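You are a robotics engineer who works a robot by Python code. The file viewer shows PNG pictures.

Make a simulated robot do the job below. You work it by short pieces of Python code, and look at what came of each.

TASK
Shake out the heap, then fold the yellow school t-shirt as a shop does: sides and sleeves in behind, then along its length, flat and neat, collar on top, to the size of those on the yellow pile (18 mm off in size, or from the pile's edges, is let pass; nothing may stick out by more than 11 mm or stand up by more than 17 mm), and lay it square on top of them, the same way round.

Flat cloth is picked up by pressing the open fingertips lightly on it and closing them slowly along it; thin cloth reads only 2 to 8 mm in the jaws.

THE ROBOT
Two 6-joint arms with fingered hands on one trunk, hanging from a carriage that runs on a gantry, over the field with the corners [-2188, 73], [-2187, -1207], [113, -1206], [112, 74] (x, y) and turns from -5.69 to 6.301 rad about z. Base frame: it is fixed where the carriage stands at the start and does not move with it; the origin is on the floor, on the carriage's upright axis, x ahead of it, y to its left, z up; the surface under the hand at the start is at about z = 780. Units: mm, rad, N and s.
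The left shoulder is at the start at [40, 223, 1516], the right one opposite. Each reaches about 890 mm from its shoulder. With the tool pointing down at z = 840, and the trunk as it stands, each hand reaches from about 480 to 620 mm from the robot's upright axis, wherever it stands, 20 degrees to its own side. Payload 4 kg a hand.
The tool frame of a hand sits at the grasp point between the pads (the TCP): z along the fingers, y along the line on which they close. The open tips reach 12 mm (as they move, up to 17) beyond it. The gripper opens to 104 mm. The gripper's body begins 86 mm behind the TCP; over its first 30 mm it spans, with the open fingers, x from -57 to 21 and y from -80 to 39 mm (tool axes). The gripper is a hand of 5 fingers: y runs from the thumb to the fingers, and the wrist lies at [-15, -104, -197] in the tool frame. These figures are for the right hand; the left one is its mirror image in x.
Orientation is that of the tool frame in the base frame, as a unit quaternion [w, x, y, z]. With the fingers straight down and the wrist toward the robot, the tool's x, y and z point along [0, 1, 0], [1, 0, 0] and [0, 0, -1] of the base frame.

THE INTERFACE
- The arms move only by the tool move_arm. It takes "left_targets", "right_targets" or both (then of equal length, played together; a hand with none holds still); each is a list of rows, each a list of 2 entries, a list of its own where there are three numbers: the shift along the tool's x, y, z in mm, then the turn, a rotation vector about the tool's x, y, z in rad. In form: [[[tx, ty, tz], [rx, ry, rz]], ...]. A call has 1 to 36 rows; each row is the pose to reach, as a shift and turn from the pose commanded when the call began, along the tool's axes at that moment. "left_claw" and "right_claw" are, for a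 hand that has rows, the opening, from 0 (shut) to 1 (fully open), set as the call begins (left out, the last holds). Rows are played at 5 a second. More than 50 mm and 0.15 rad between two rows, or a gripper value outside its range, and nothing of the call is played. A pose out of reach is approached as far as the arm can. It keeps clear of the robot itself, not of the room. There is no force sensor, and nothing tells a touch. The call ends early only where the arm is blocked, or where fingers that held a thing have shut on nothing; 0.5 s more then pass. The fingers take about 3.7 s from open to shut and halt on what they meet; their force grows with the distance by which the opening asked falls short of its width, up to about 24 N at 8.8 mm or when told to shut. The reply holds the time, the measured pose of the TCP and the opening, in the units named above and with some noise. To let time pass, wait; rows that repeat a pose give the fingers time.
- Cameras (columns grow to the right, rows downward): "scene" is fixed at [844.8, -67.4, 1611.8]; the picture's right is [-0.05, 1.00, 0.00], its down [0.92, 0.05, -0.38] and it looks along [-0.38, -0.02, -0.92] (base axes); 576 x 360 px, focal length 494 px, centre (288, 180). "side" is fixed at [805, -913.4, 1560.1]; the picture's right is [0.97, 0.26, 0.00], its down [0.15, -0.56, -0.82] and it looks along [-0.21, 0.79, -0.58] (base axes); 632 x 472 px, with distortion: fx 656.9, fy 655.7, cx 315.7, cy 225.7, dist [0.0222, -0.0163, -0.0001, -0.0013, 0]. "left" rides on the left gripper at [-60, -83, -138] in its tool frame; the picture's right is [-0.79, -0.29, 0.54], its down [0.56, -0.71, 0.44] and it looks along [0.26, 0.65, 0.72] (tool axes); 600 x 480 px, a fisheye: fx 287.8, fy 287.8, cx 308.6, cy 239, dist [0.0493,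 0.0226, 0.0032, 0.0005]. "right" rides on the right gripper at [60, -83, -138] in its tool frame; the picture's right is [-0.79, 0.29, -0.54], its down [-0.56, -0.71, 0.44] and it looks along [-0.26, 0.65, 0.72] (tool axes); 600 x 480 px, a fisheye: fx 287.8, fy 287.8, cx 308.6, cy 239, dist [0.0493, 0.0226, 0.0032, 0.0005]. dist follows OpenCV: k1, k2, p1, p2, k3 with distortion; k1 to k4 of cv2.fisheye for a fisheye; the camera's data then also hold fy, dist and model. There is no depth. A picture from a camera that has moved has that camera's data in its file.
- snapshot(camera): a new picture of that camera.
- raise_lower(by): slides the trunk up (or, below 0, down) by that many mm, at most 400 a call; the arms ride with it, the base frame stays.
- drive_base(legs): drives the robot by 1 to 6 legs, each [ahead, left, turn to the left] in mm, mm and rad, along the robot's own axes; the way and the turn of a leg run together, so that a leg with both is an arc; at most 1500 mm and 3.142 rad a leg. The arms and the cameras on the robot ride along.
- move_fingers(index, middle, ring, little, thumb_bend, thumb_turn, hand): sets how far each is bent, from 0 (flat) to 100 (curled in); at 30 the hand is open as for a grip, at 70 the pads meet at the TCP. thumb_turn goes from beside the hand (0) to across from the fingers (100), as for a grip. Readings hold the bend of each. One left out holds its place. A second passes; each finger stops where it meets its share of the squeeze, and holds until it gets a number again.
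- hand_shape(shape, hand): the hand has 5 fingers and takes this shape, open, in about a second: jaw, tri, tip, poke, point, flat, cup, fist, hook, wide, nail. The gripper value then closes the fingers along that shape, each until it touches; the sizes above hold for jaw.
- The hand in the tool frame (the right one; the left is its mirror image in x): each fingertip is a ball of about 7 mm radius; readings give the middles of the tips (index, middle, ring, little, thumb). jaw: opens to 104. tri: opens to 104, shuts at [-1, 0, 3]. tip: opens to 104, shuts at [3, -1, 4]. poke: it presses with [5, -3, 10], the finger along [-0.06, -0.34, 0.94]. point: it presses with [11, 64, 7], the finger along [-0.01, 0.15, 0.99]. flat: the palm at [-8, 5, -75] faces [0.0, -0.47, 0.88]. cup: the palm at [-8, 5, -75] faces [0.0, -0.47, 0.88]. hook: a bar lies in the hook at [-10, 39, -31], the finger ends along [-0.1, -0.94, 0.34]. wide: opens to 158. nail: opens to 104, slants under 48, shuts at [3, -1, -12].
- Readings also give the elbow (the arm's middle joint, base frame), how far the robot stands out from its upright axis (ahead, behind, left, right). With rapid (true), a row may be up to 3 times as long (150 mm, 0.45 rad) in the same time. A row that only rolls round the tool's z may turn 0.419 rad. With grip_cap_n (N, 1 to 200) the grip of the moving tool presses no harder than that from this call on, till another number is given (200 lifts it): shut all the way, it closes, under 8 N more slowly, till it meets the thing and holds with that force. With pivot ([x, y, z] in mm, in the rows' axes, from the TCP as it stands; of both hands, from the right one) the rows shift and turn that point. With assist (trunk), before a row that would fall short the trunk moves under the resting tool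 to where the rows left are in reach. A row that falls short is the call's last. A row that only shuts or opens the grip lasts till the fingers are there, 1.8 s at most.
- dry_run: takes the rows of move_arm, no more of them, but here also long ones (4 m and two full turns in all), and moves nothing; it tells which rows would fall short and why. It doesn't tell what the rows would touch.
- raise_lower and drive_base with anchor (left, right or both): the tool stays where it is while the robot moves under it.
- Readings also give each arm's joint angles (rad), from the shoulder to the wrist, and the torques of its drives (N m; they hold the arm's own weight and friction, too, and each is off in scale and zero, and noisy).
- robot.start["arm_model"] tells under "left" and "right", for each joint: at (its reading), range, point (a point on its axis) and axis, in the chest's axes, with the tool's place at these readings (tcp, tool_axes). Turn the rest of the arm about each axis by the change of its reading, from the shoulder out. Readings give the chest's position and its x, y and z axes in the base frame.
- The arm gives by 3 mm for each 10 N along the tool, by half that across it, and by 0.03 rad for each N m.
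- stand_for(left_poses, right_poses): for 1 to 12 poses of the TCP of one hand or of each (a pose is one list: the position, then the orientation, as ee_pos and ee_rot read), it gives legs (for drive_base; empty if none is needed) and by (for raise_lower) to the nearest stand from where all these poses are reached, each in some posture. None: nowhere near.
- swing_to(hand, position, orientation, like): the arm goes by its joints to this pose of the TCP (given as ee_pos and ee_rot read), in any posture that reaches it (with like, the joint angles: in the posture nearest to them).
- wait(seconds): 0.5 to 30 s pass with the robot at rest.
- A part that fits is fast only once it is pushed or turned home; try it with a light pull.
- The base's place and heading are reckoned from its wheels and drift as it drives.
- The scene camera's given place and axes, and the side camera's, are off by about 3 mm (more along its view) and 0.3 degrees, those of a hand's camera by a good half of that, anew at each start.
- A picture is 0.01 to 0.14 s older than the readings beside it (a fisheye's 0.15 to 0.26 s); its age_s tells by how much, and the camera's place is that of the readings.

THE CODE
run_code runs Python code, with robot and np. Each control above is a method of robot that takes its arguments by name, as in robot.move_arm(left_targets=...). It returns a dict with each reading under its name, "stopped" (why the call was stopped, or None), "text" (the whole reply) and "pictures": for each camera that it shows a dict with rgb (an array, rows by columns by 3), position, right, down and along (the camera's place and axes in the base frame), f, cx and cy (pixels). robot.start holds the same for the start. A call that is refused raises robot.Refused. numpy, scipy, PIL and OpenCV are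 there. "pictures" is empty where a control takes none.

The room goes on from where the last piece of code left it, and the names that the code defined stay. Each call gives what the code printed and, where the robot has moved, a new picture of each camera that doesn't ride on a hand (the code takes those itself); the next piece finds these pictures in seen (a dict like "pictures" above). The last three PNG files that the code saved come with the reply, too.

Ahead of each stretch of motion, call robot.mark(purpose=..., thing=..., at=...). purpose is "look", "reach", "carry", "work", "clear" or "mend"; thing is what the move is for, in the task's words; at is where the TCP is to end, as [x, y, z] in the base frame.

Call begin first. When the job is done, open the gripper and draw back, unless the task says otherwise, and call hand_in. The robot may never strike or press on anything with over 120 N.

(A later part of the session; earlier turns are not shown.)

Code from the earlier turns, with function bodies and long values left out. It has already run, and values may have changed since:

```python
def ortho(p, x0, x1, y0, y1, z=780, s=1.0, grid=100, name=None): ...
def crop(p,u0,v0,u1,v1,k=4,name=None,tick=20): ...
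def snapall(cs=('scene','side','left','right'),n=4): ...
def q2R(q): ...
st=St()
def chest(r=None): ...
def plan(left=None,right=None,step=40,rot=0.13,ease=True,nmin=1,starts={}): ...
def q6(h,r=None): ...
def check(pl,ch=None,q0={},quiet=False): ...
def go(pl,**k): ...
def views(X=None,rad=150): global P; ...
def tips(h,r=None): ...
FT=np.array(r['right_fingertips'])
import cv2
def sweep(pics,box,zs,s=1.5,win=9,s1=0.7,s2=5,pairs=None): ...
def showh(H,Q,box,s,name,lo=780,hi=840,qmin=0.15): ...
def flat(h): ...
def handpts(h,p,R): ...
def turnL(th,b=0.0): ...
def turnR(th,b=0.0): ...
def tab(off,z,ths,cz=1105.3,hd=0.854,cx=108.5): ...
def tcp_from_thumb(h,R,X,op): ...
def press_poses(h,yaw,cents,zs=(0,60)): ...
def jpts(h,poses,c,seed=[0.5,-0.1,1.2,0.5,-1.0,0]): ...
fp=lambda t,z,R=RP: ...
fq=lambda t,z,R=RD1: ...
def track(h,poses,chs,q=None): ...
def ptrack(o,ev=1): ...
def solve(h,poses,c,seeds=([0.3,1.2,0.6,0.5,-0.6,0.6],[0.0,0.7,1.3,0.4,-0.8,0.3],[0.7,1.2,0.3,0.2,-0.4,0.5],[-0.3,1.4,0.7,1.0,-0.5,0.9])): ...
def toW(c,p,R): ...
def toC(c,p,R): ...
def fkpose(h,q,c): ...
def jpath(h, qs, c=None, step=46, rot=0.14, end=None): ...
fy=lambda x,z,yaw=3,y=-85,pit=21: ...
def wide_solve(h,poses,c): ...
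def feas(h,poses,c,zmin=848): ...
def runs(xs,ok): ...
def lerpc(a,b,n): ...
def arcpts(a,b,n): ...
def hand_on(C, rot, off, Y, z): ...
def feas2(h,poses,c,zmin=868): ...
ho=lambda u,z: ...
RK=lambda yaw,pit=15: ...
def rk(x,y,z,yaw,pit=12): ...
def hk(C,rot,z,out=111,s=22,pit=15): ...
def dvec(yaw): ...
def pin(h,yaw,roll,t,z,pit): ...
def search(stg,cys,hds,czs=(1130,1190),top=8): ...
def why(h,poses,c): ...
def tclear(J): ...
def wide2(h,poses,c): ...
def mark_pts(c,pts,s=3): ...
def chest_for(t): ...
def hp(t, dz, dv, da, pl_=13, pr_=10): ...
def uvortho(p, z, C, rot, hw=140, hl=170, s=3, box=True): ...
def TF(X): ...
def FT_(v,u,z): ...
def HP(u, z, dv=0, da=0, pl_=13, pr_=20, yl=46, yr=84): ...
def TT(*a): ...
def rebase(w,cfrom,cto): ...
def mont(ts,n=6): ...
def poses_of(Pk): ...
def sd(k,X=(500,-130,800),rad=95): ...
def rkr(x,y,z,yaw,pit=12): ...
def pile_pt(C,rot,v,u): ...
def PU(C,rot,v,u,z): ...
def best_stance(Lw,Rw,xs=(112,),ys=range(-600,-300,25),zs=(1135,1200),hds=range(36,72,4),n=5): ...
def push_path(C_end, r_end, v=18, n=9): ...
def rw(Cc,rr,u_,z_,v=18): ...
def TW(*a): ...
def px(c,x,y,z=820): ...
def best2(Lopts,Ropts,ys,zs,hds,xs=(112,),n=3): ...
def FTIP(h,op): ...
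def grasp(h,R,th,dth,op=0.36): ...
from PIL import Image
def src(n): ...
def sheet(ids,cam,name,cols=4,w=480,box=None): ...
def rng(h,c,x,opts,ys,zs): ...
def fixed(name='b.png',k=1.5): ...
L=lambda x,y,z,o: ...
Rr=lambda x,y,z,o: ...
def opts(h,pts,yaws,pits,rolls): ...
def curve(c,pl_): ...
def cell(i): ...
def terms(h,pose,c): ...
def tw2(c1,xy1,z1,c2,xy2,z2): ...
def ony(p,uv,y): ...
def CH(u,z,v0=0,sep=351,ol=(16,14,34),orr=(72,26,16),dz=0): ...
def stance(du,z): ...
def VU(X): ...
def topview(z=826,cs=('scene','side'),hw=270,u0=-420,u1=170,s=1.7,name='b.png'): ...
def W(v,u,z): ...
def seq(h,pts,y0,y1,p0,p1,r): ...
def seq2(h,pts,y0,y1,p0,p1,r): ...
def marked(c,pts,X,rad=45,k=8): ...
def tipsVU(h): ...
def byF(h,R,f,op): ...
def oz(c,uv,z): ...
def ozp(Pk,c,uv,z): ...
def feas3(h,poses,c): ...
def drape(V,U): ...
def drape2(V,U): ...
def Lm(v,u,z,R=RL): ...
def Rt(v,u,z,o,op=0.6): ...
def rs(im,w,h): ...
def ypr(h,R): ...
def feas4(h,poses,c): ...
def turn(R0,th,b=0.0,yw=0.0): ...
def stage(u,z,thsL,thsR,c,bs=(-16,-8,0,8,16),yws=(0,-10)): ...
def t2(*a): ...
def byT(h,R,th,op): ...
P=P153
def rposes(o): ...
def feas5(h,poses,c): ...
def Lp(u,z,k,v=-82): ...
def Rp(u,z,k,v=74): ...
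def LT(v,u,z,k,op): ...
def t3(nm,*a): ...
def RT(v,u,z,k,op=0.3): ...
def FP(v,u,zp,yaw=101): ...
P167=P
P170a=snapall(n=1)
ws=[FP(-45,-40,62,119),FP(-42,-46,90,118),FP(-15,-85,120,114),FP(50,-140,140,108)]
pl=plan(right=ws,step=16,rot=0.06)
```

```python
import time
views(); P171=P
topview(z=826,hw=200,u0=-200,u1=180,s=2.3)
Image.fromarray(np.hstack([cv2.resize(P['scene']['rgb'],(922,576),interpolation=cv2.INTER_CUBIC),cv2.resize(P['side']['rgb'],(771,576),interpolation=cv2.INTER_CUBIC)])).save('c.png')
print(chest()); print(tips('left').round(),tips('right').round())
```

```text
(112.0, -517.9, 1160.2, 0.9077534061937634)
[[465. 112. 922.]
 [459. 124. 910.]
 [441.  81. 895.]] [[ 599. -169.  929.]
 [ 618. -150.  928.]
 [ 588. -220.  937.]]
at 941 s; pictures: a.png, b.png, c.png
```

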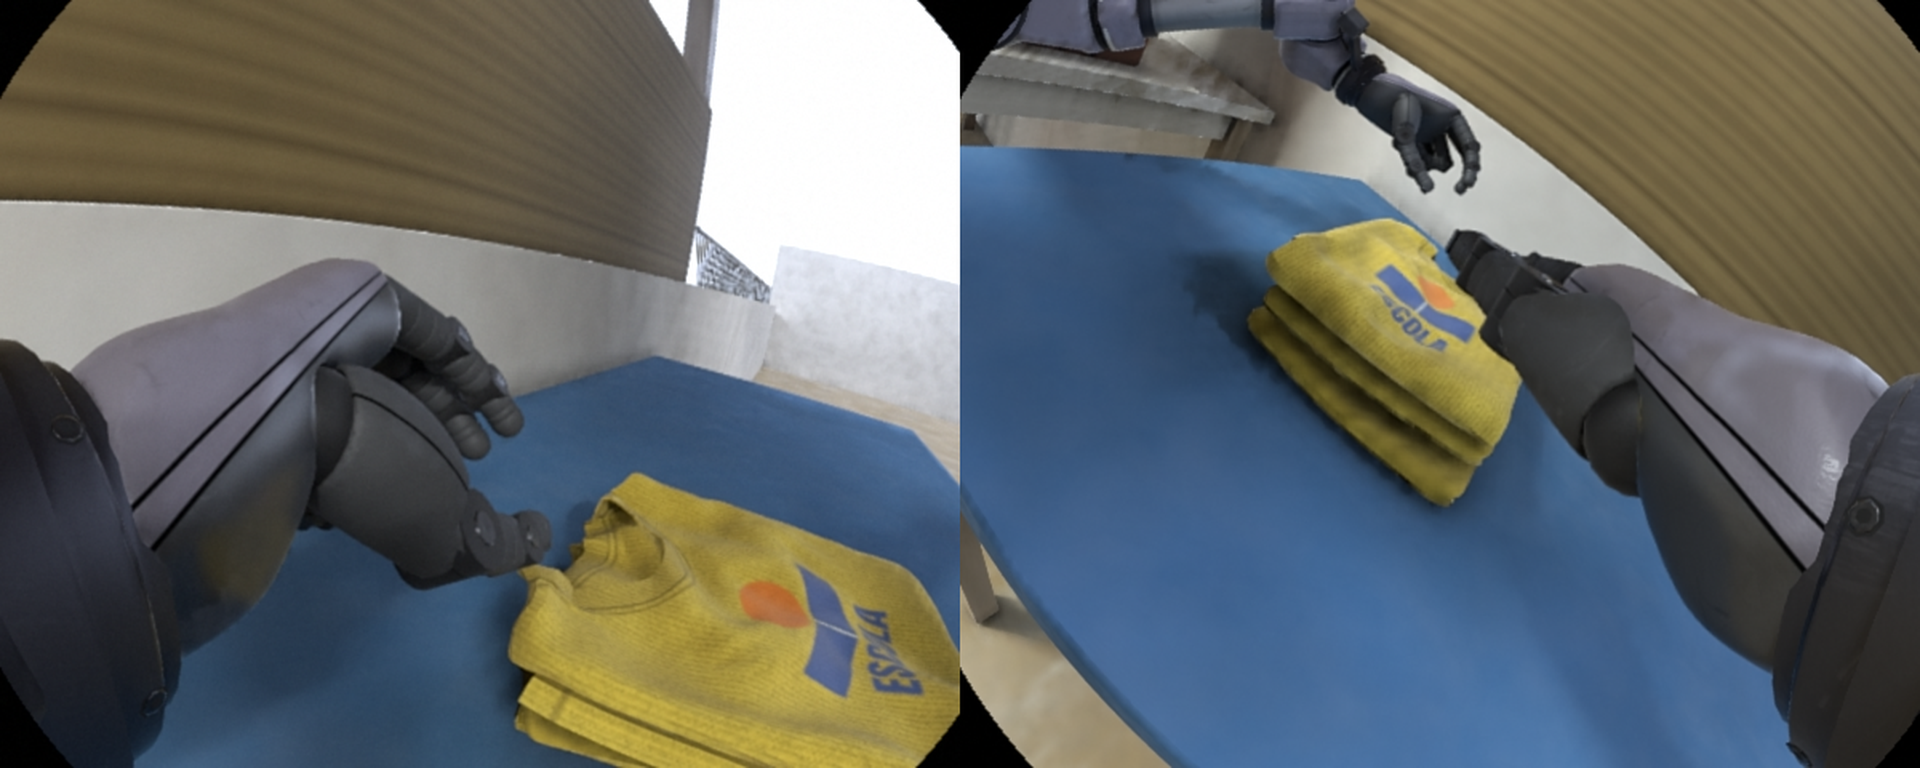

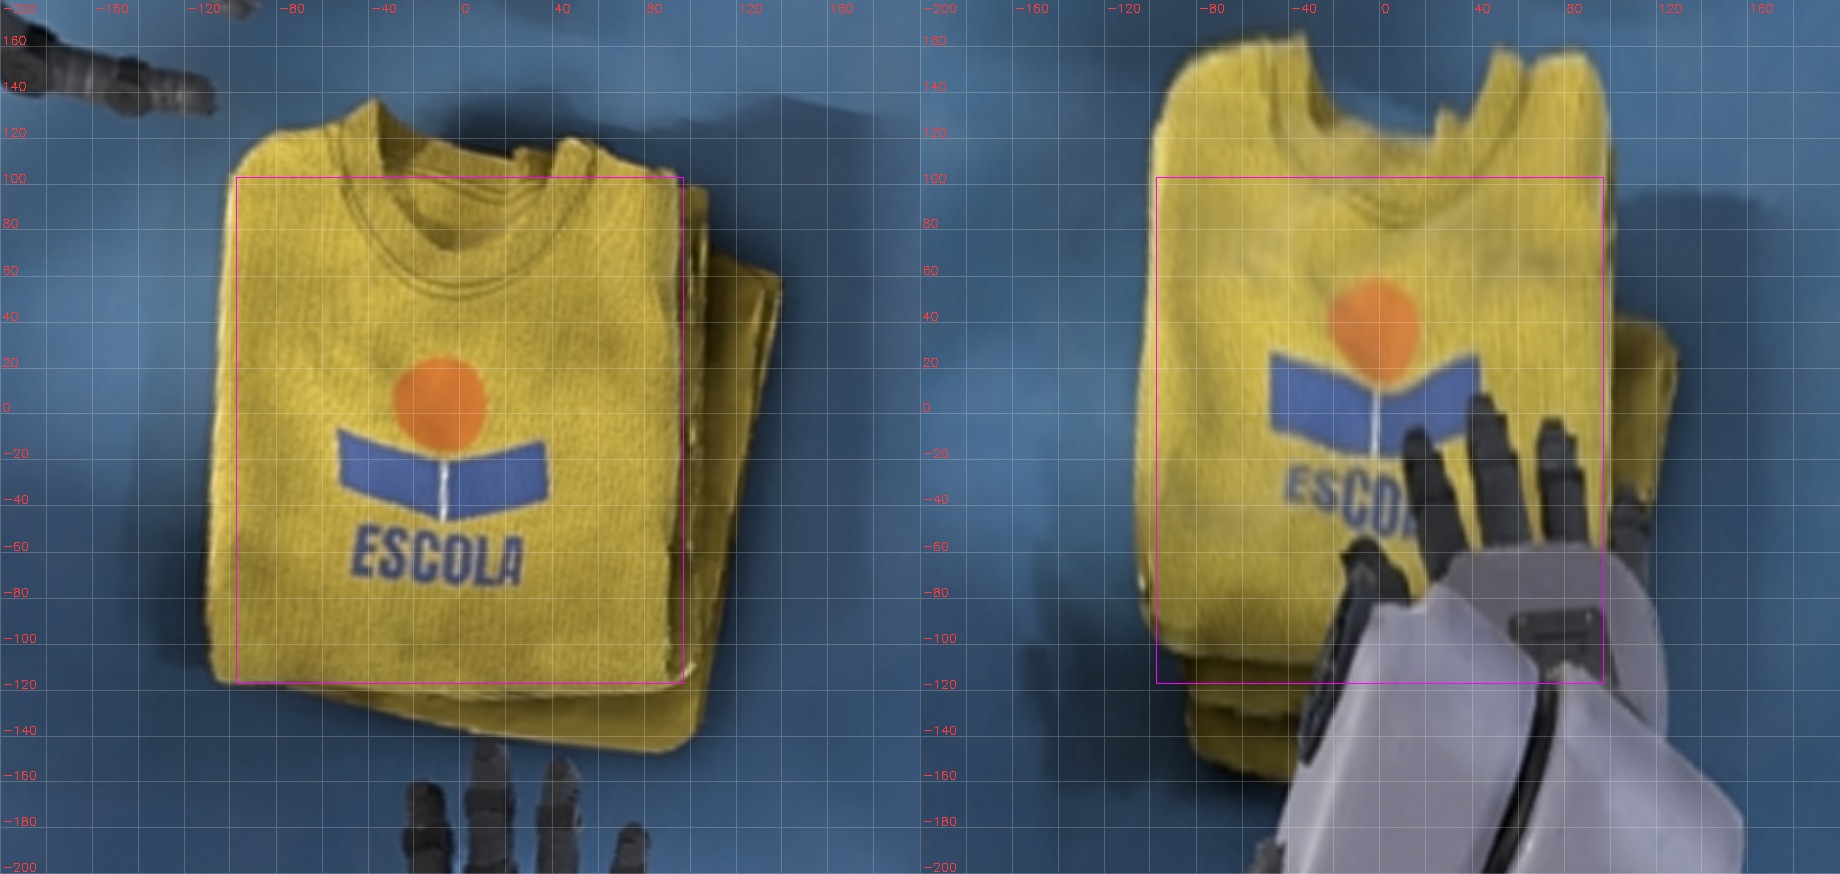

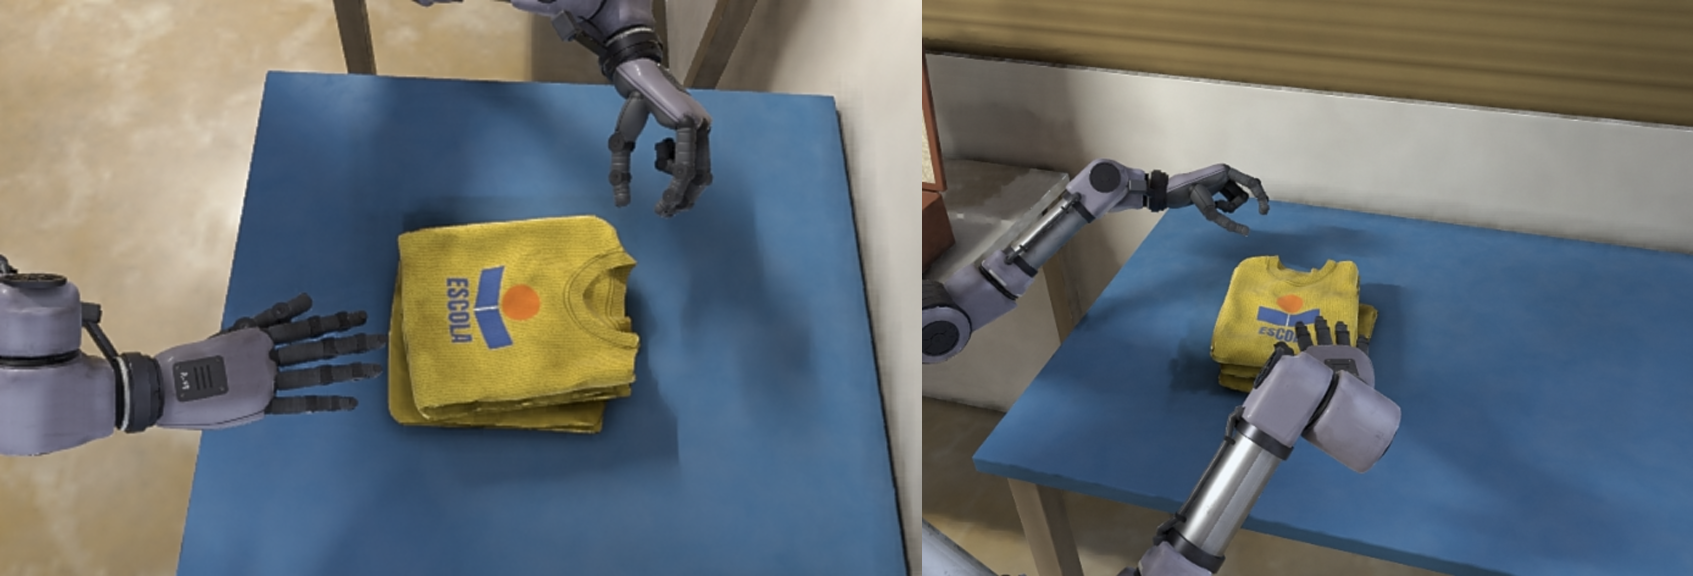

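```python
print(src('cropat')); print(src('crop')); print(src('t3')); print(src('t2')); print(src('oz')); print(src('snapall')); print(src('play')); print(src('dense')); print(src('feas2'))
P=snapall(n=6); P171=P
def gridcrop(p,u0,v0,w,h,s,step=10):
    im=cv2.resize(p['rgb'][v0:v0+h,u0:u0+w],None,fx=s,fy=s,interpolation=cv2.INTER_CUBIC); ov=im.copy()
    for u in range(int(np.ceil(u0/step))*step,u0+w,step):
        x=int((u-u0+0.5)*s); cv2.line(ov,(x,0),(x,im.shape[0]),(255,255,255),1)
    for v in range(int(np.ceil(v0/step))*step,v0+h,step):
        y=int((v-v0+0.5)*s); cv2.line(ov,(0,y),(im.shape[1],y),(255,255,255),1)
    im=cv2.addWeighted(ov,0.15,im,0.85,0)
    for u in range(int(np.ceil(u0/(2*step)))*2*step,u0+w,2*step): cv2.putText(im,str(u),(int((u-u0+0.5)*s)+2,12),0,0.45,(255,60,60),1)
    for v in range(int(np.ceil(v0/step))*step,v0+h,step): cv2.putText(im,str(v),(2,int((v-v0+0.5)*s)-2),0,0.45,(255,60,60),1)
    return im
Image.fromarray(np.hstack([gridcrop(P['scene'],232,124,180,156,5),gridcrop(P['side'],225,190,180,156,5)])).save('a.png')
Image.fromarray(gridcrop(P['left'],300,270,300,210,6)).save('b.png')
Image.fromarray(gridcrop(P['right'],165,120,210,210,5)).save('c.png')
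```

```text
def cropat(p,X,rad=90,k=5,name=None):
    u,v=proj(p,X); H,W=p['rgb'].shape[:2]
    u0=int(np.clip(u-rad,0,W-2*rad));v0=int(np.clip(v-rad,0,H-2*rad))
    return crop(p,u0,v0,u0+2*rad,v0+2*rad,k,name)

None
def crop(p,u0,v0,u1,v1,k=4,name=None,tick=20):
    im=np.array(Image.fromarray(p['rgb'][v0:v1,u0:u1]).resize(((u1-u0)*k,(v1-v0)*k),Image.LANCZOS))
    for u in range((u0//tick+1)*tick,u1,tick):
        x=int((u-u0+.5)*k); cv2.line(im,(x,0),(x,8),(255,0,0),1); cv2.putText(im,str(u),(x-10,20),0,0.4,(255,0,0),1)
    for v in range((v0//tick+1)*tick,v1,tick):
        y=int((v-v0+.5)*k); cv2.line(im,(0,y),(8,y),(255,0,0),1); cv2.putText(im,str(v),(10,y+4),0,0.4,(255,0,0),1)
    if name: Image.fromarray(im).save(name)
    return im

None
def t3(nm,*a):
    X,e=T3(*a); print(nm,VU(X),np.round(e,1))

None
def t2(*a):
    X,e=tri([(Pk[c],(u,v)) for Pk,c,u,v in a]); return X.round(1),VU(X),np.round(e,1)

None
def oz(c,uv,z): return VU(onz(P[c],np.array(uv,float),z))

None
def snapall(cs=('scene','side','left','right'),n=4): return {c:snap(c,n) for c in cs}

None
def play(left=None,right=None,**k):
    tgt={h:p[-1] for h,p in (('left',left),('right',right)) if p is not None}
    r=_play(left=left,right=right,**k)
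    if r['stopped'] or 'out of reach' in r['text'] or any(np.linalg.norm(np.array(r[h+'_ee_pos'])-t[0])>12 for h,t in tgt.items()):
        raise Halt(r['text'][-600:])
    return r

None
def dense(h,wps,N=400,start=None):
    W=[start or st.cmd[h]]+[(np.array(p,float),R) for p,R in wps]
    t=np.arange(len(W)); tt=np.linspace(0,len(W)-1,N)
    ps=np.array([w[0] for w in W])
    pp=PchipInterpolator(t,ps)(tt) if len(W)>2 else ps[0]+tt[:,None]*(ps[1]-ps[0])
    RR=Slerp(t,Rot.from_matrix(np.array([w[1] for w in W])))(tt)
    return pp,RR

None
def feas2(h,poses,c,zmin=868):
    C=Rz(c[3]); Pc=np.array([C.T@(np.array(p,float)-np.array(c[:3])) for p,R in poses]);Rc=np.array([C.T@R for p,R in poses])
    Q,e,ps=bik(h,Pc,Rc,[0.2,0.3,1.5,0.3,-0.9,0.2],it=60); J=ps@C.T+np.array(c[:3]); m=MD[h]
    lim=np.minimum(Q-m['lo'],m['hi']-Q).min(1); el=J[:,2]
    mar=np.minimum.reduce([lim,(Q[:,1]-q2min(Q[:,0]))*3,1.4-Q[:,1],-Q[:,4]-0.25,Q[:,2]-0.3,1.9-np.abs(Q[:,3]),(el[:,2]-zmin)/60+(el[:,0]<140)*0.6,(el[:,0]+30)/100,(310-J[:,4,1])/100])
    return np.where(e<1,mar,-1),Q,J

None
at 941 s; pictures: a.png, b.png, c.png
```

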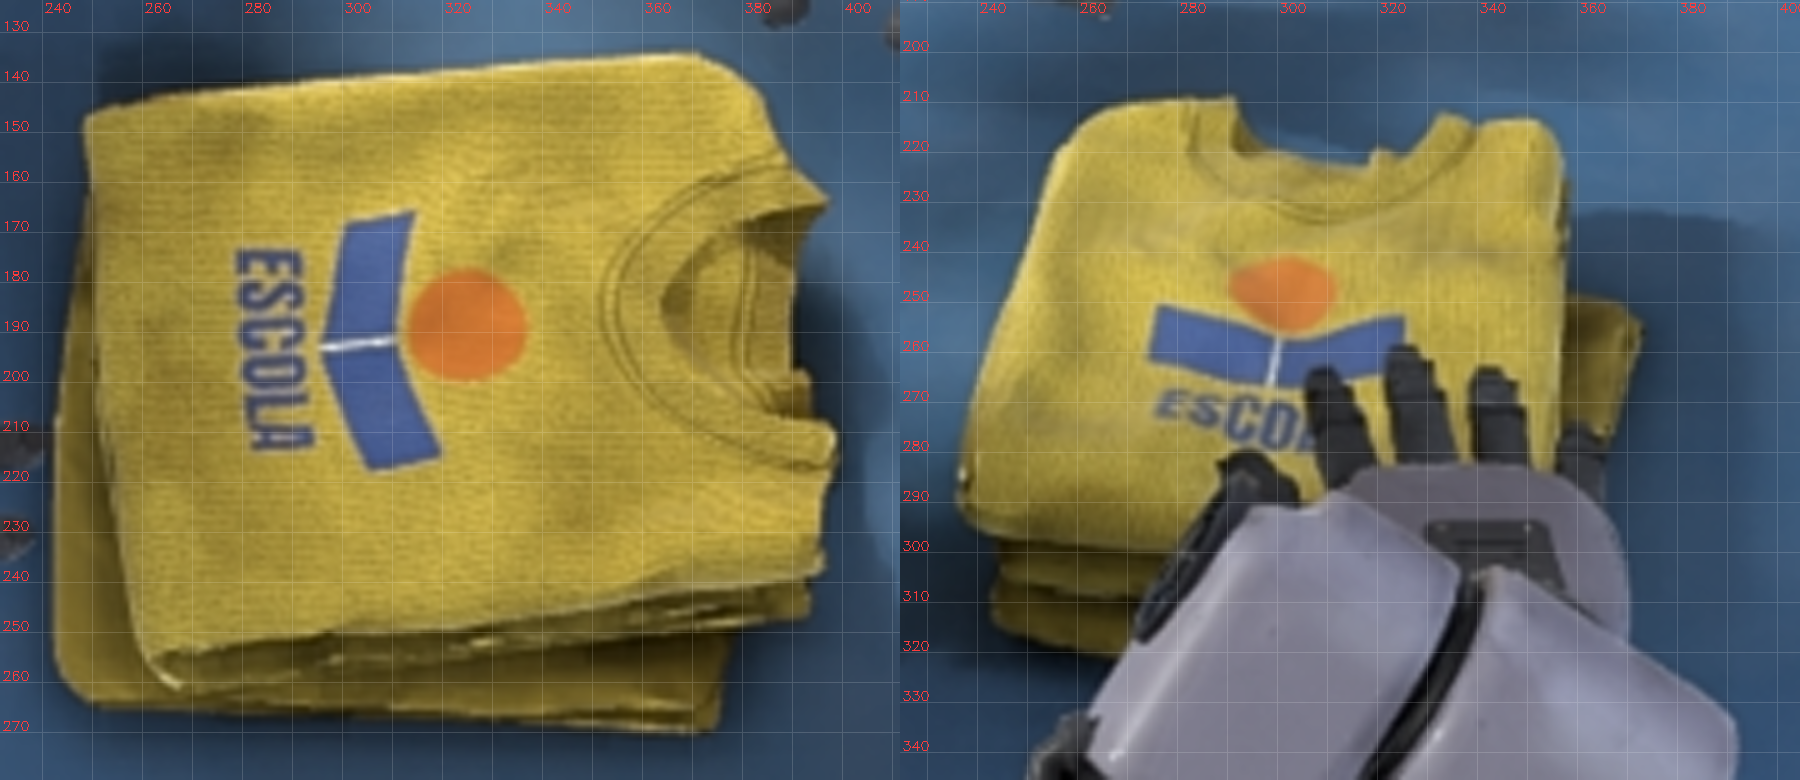

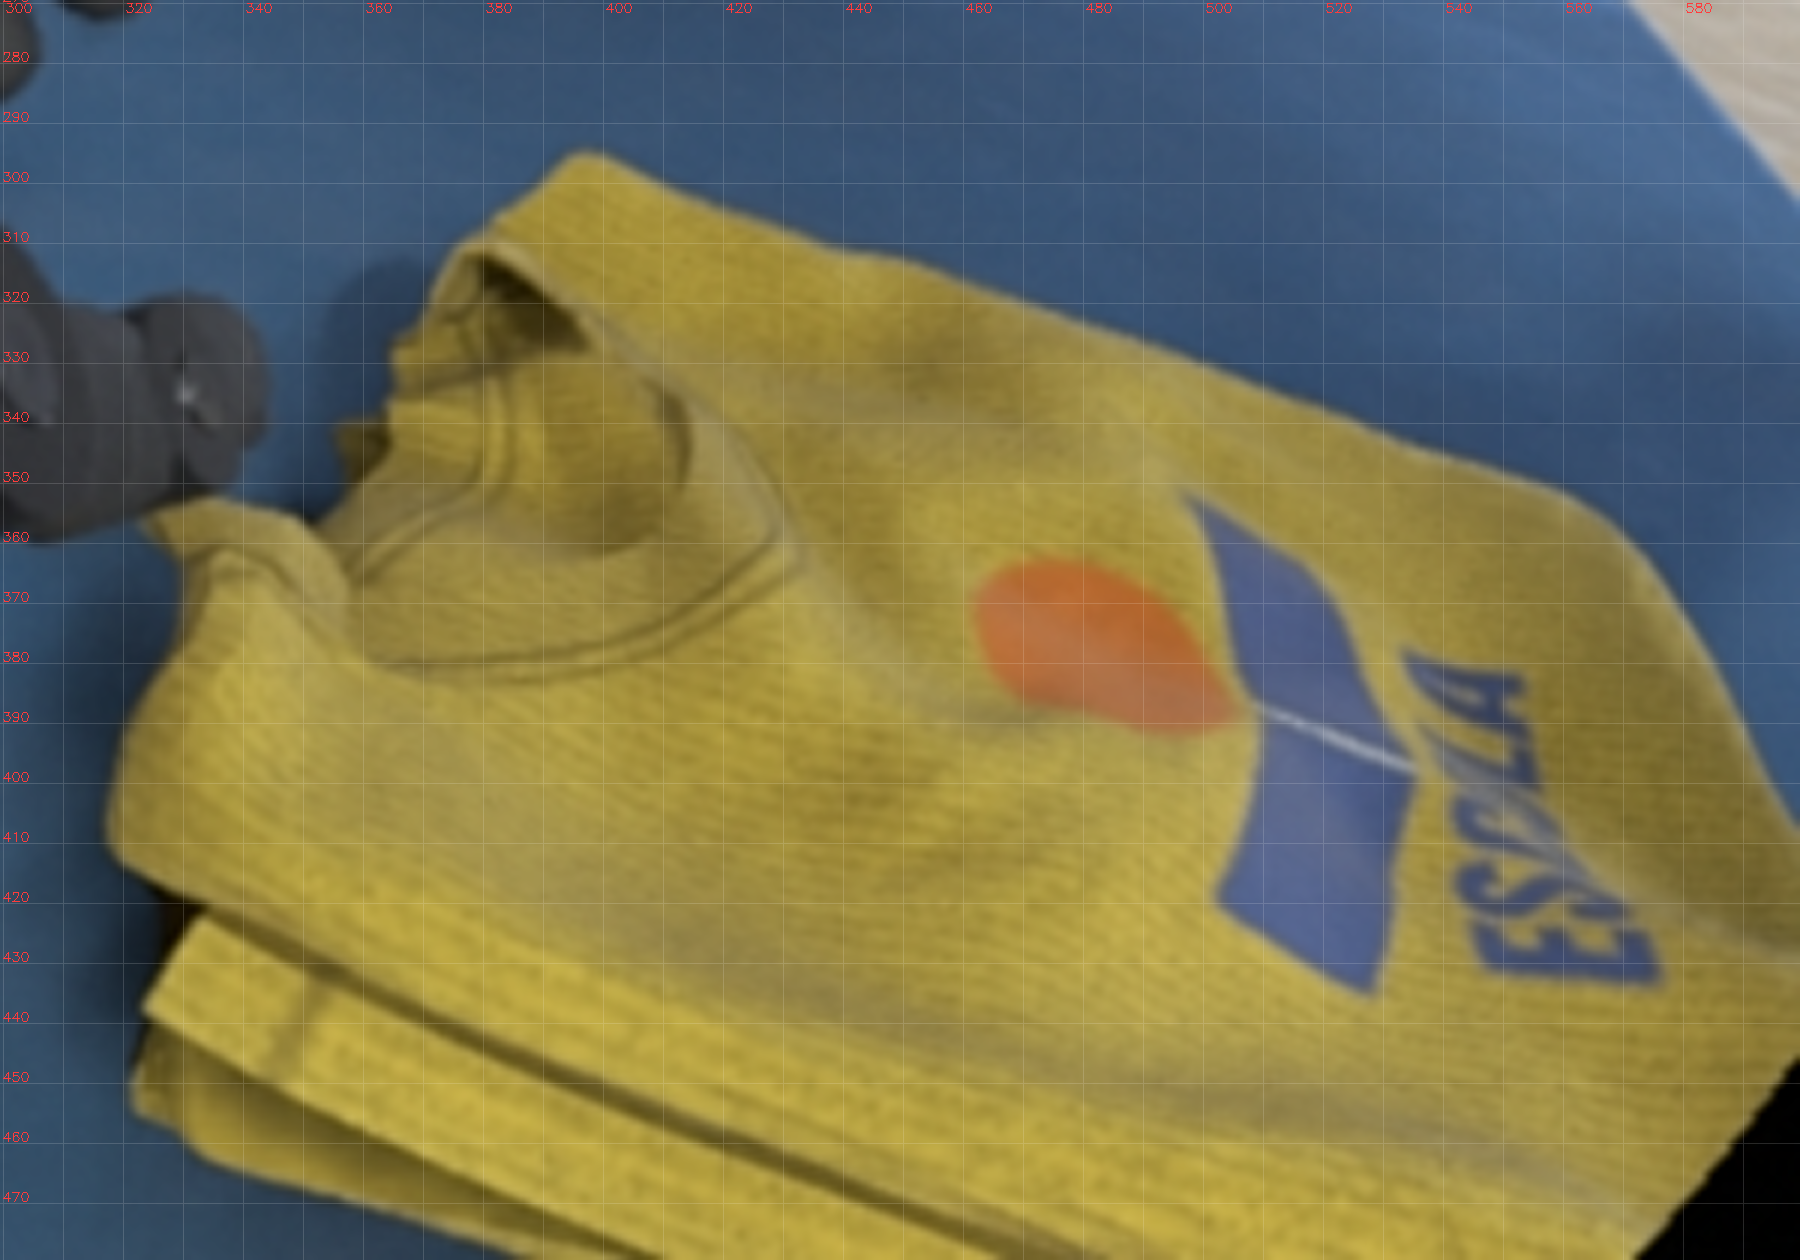

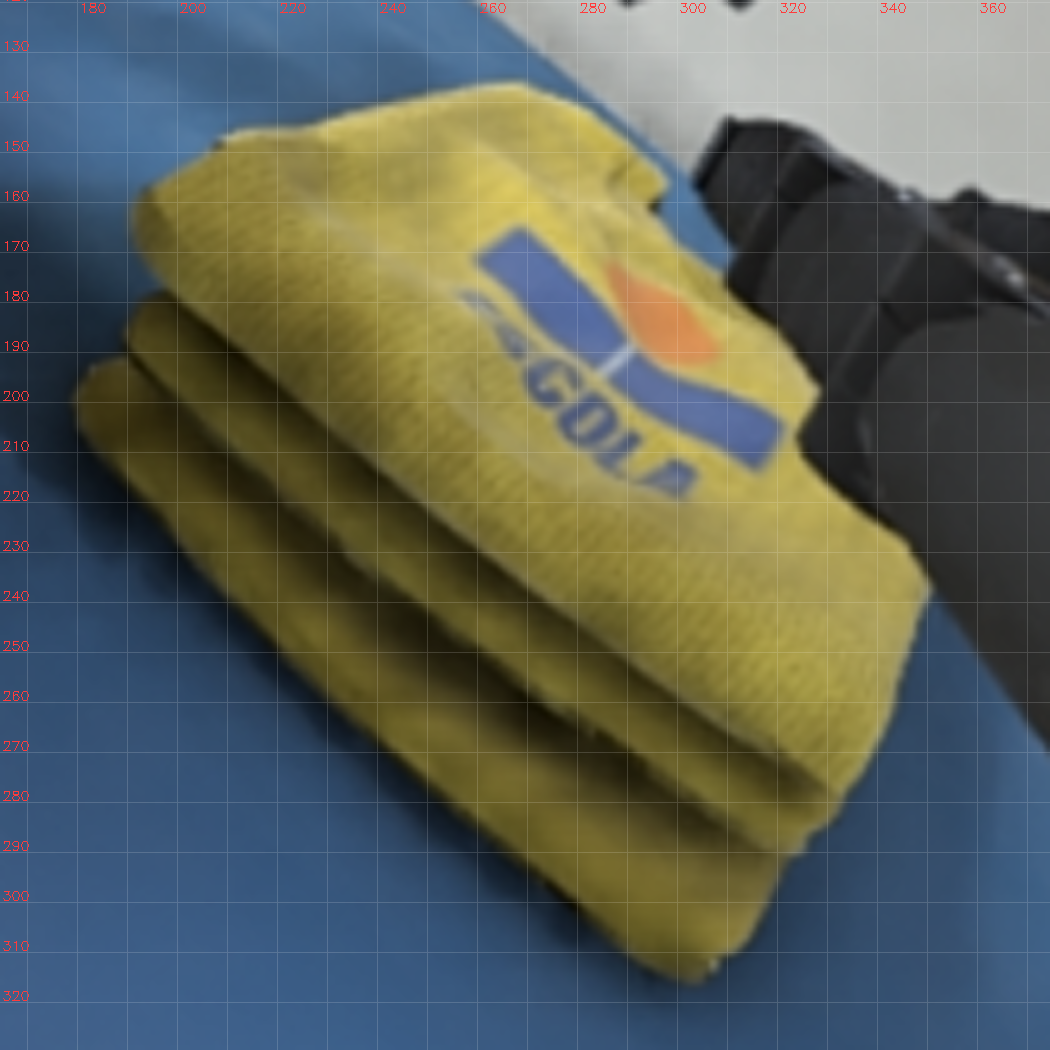

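```python
t3('far shoulder',('scene',395.5,236),('side',351,214),('left',396.5,295))
t3('far shoulder',('scene',395.5,236),('left',396.5,295))
t3('far peak',('scene',397.5,209.5),('side',332.5,213),('left',378,311))
t3('far collar seam',('scene',396,217),('side',339,215),('left',382,307.5))
t3('near peak',('scene',397,163.5),('side',291.5,209.5),('left',322.5,356))
t3('book NT',('scene',314.5,166),('side',276,251),('left',502,419.5),('right',269,165))
t3('book NB',('scene',300.7,168.5),('side',274,261.5),('left',528.5,435.5),('right',259.5,171.5))
t3('book FT',('scene',319.7,214.5),('side',325.3,253),('left',496,351),('right',322,205))
t3('book FB',('scene',305.5,218),('left',519,366),('right',317,214.5))
t3('book CT',('scene',311,191.5),('side',300,257.5),('left',508,386.5),('right',291.5,189))
t3('book CB',('scene',295.5,193.3),('side',298,267),('left',536,398),('right',284,195))
t3('collar front',('scene',351.8,185),('side',308,234.3),('left',428,368))
t3('E corner',('scene',278.7,173.5),('left',576.5,433))
t3('A foot',('scene',282,214),('left',553,382.5),('right',300,220))
```

```text
far shoulder [ 92.1 100.1 858.5] [6.8 6.6 1.3]
far shoulder [ 97.4  99.4 854.5] [1.8 1.8]
far peak [ 52.3 112.4 853. ] [1.9 2.4 1.2]
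far collar seam [ 64.5 109.  851.5] [2.8 1.9 1.6]
near peak [-30.9 134.6 842.2] [2.5 2.8 2. ]
book NT [-43.3  -6.9 846.9] [2.  2.9 0.9 2.2]
book NB [-44.9 -30.2 840.9] [1.9 3.5 0.8 2.2]
book FT [ 44.4 -12.1 850.1] [2.8 3.5 1.6 3. ]
book FB [ 44.3 -38.  842.1] [0.5 0.5 0.8]
book CT [  0.6 -19.6 844.4] [2.3 2.9 1.6 2.6]
book CB [ -1.1 -45.6 842.5] [2.  3.9 0.7 2.9]
collar front [  2.7  50.9 843.9] [5.5 7.1 4.1]
E corner [-38.  -69.5 846.6] [1.4 1.4]
A foot [ 31.3 -73.7 839.8] [1.1 2.  1.2]
at 941 s; pictures: none, as the robot has not moved
```

```python
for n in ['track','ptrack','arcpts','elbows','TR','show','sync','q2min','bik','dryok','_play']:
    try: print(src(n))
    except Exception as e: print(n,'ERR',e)
print(q6('left').round(2),q6('right').round(2)); print(ypr('left',st.cmd['left'][1]),ypr('right',st.cmd['right'][1]))
print(st.r['left_bend'],st.r['right_bend']); print(st.r['left_elbow'] if 'left_elbow' in st.r else [k for k in st.r])
```

```text
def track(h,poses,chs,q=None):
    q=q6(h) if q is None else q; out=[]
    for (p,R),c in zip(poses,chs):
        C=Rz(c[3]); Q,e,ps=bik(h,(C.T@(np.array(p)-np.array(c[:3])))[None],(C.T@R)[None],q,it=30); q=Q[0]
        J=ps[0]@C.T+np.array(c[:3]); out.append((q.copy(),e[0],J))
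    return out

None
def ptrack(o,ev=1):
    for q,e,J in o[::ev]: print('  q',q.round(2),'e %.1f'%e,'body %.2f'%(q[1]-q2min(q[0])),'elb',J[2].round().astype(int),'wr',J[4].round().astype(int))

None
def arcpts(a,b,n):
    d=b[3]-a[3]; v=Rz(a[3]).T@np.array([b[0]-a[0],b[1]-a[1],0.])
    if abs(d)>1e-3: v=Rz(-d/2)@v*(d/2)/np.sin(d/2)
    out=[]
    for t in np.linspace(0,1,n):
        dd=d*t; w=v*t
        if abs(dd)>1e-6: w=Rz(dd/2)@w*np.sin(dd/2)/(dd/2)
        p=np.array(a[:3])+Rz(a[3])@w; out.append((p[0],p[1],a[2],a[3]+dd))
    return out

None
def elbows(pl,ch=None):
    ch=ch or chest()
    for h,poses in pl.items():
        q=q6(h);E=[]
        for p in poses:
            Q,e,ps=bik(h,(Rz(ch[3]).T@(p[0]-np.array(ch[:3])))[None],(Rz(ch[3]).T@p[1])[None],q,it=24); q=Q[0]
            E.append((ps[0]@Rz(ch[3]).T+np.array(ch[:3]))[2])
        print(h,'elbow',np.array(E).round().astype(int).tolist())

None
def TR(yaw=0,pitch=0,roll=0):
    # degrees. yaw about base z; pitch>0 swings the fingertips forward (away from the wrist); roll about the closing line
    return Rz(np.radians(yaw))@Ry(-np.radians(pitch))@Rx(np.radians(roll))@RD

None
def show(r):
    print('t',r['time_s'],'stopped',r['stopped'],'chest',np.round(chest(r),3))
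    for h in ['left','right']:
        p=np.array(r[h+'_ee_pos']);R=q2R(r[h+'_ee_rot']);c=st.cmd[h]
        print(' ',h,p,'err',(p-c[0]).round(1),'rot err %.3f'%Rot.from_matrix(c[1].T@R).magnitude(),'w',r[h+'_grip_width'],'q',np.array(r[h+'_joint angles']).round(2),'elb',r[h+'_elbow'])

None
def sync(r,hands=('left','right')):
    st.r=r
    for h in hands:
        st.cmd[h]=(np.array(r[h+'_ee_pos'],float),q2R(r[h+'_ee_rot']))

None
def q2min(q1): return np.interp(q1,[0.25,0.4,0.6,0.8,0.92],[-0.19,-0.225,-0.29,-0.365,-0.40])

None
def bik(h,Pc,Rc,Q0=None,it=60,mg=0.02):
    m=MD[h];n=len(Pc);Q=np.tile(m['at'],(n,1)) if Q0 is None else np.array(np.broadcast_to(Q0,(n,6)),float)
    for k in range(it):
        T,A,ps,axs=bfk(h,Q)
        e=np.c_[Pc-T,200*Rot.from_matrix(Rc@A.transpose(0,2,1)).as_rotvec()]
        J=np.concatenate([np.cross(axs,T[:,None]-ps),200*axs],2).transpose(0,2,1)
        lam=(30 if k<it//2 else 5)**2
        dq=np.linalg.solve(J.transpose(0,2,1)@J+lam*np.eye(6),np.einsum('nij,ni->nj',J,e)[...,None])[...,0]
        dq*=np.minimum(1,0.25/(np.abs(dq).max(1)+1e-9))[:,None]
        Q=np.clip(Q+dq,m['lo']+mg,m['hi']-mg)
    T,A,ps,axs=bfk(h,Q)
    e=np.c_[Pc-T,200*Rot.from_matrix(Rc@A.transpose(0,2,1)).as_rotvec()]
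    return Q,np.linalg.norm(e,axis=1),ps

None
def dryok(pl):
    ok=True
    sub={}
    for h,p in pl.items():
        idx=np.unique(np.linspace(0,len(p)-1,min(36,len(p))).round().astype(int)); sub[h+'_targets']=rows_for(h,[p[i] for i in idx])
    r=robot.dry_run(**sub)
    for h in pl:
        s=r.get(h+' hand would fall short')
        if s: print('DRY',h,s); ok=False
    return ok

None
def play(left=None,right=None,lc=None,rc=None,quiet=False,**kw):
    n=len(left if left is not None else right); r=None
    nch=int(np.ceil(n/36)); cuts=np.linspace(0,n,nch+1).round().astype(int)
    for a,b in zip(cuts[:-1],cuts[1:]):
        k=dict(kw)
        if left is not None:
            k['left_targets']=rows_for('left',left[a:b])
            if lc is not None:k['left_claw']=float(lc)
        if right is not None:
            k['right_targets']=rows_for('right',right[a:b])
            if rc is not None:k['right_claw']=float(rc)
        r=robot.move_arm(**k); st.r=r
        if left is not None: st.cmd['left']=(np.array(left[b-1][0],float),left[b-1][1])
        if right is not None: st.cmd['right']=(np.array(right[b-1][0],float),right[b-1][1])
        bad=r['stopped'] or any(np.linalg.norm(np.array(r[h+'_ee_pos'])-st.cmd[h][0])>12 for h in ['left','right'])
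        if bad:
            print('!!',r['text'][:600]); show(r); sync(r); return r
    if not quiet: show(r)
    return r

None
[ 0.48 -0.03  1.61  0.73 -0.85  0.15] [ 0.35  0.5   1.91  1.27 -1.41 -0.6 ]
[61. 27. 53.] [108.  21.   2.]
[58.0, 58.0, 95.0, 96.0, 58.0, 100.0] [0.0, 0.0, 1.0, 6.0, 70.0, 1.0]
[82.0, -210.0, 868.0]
at 941 s; pictures: none, as the robot has not moved
```

```python
Image.fromarray(np.hstack([ortho(P['scene'],410,710,-190,130,z=798,s=3,grid=20),ortho(P['right'],410,710,-190,130,z=792,s=3,grid=20)])).save('a.png')
Image.fromarray(np.hstack([ortho(P['left'],400,600,-150,150,z=z,s=3,grid=20) for z in (784,806,821)])).save('b.png')
Image.fromarray(np.hstack([ortho(P['side'],410,710,-190,130,z=792,s=3,grid=20),ortho(P['right'],410,710,-190,130,z=813,s=3,grid=20)])).save('c.png')
print(P['left']['position'],P['right']['position'])
```

```text
[318.7  18.3 987.7] [ 624.1 -380.7  972.3]
at 941 s; pictures: a.png, b.png, c.png
```

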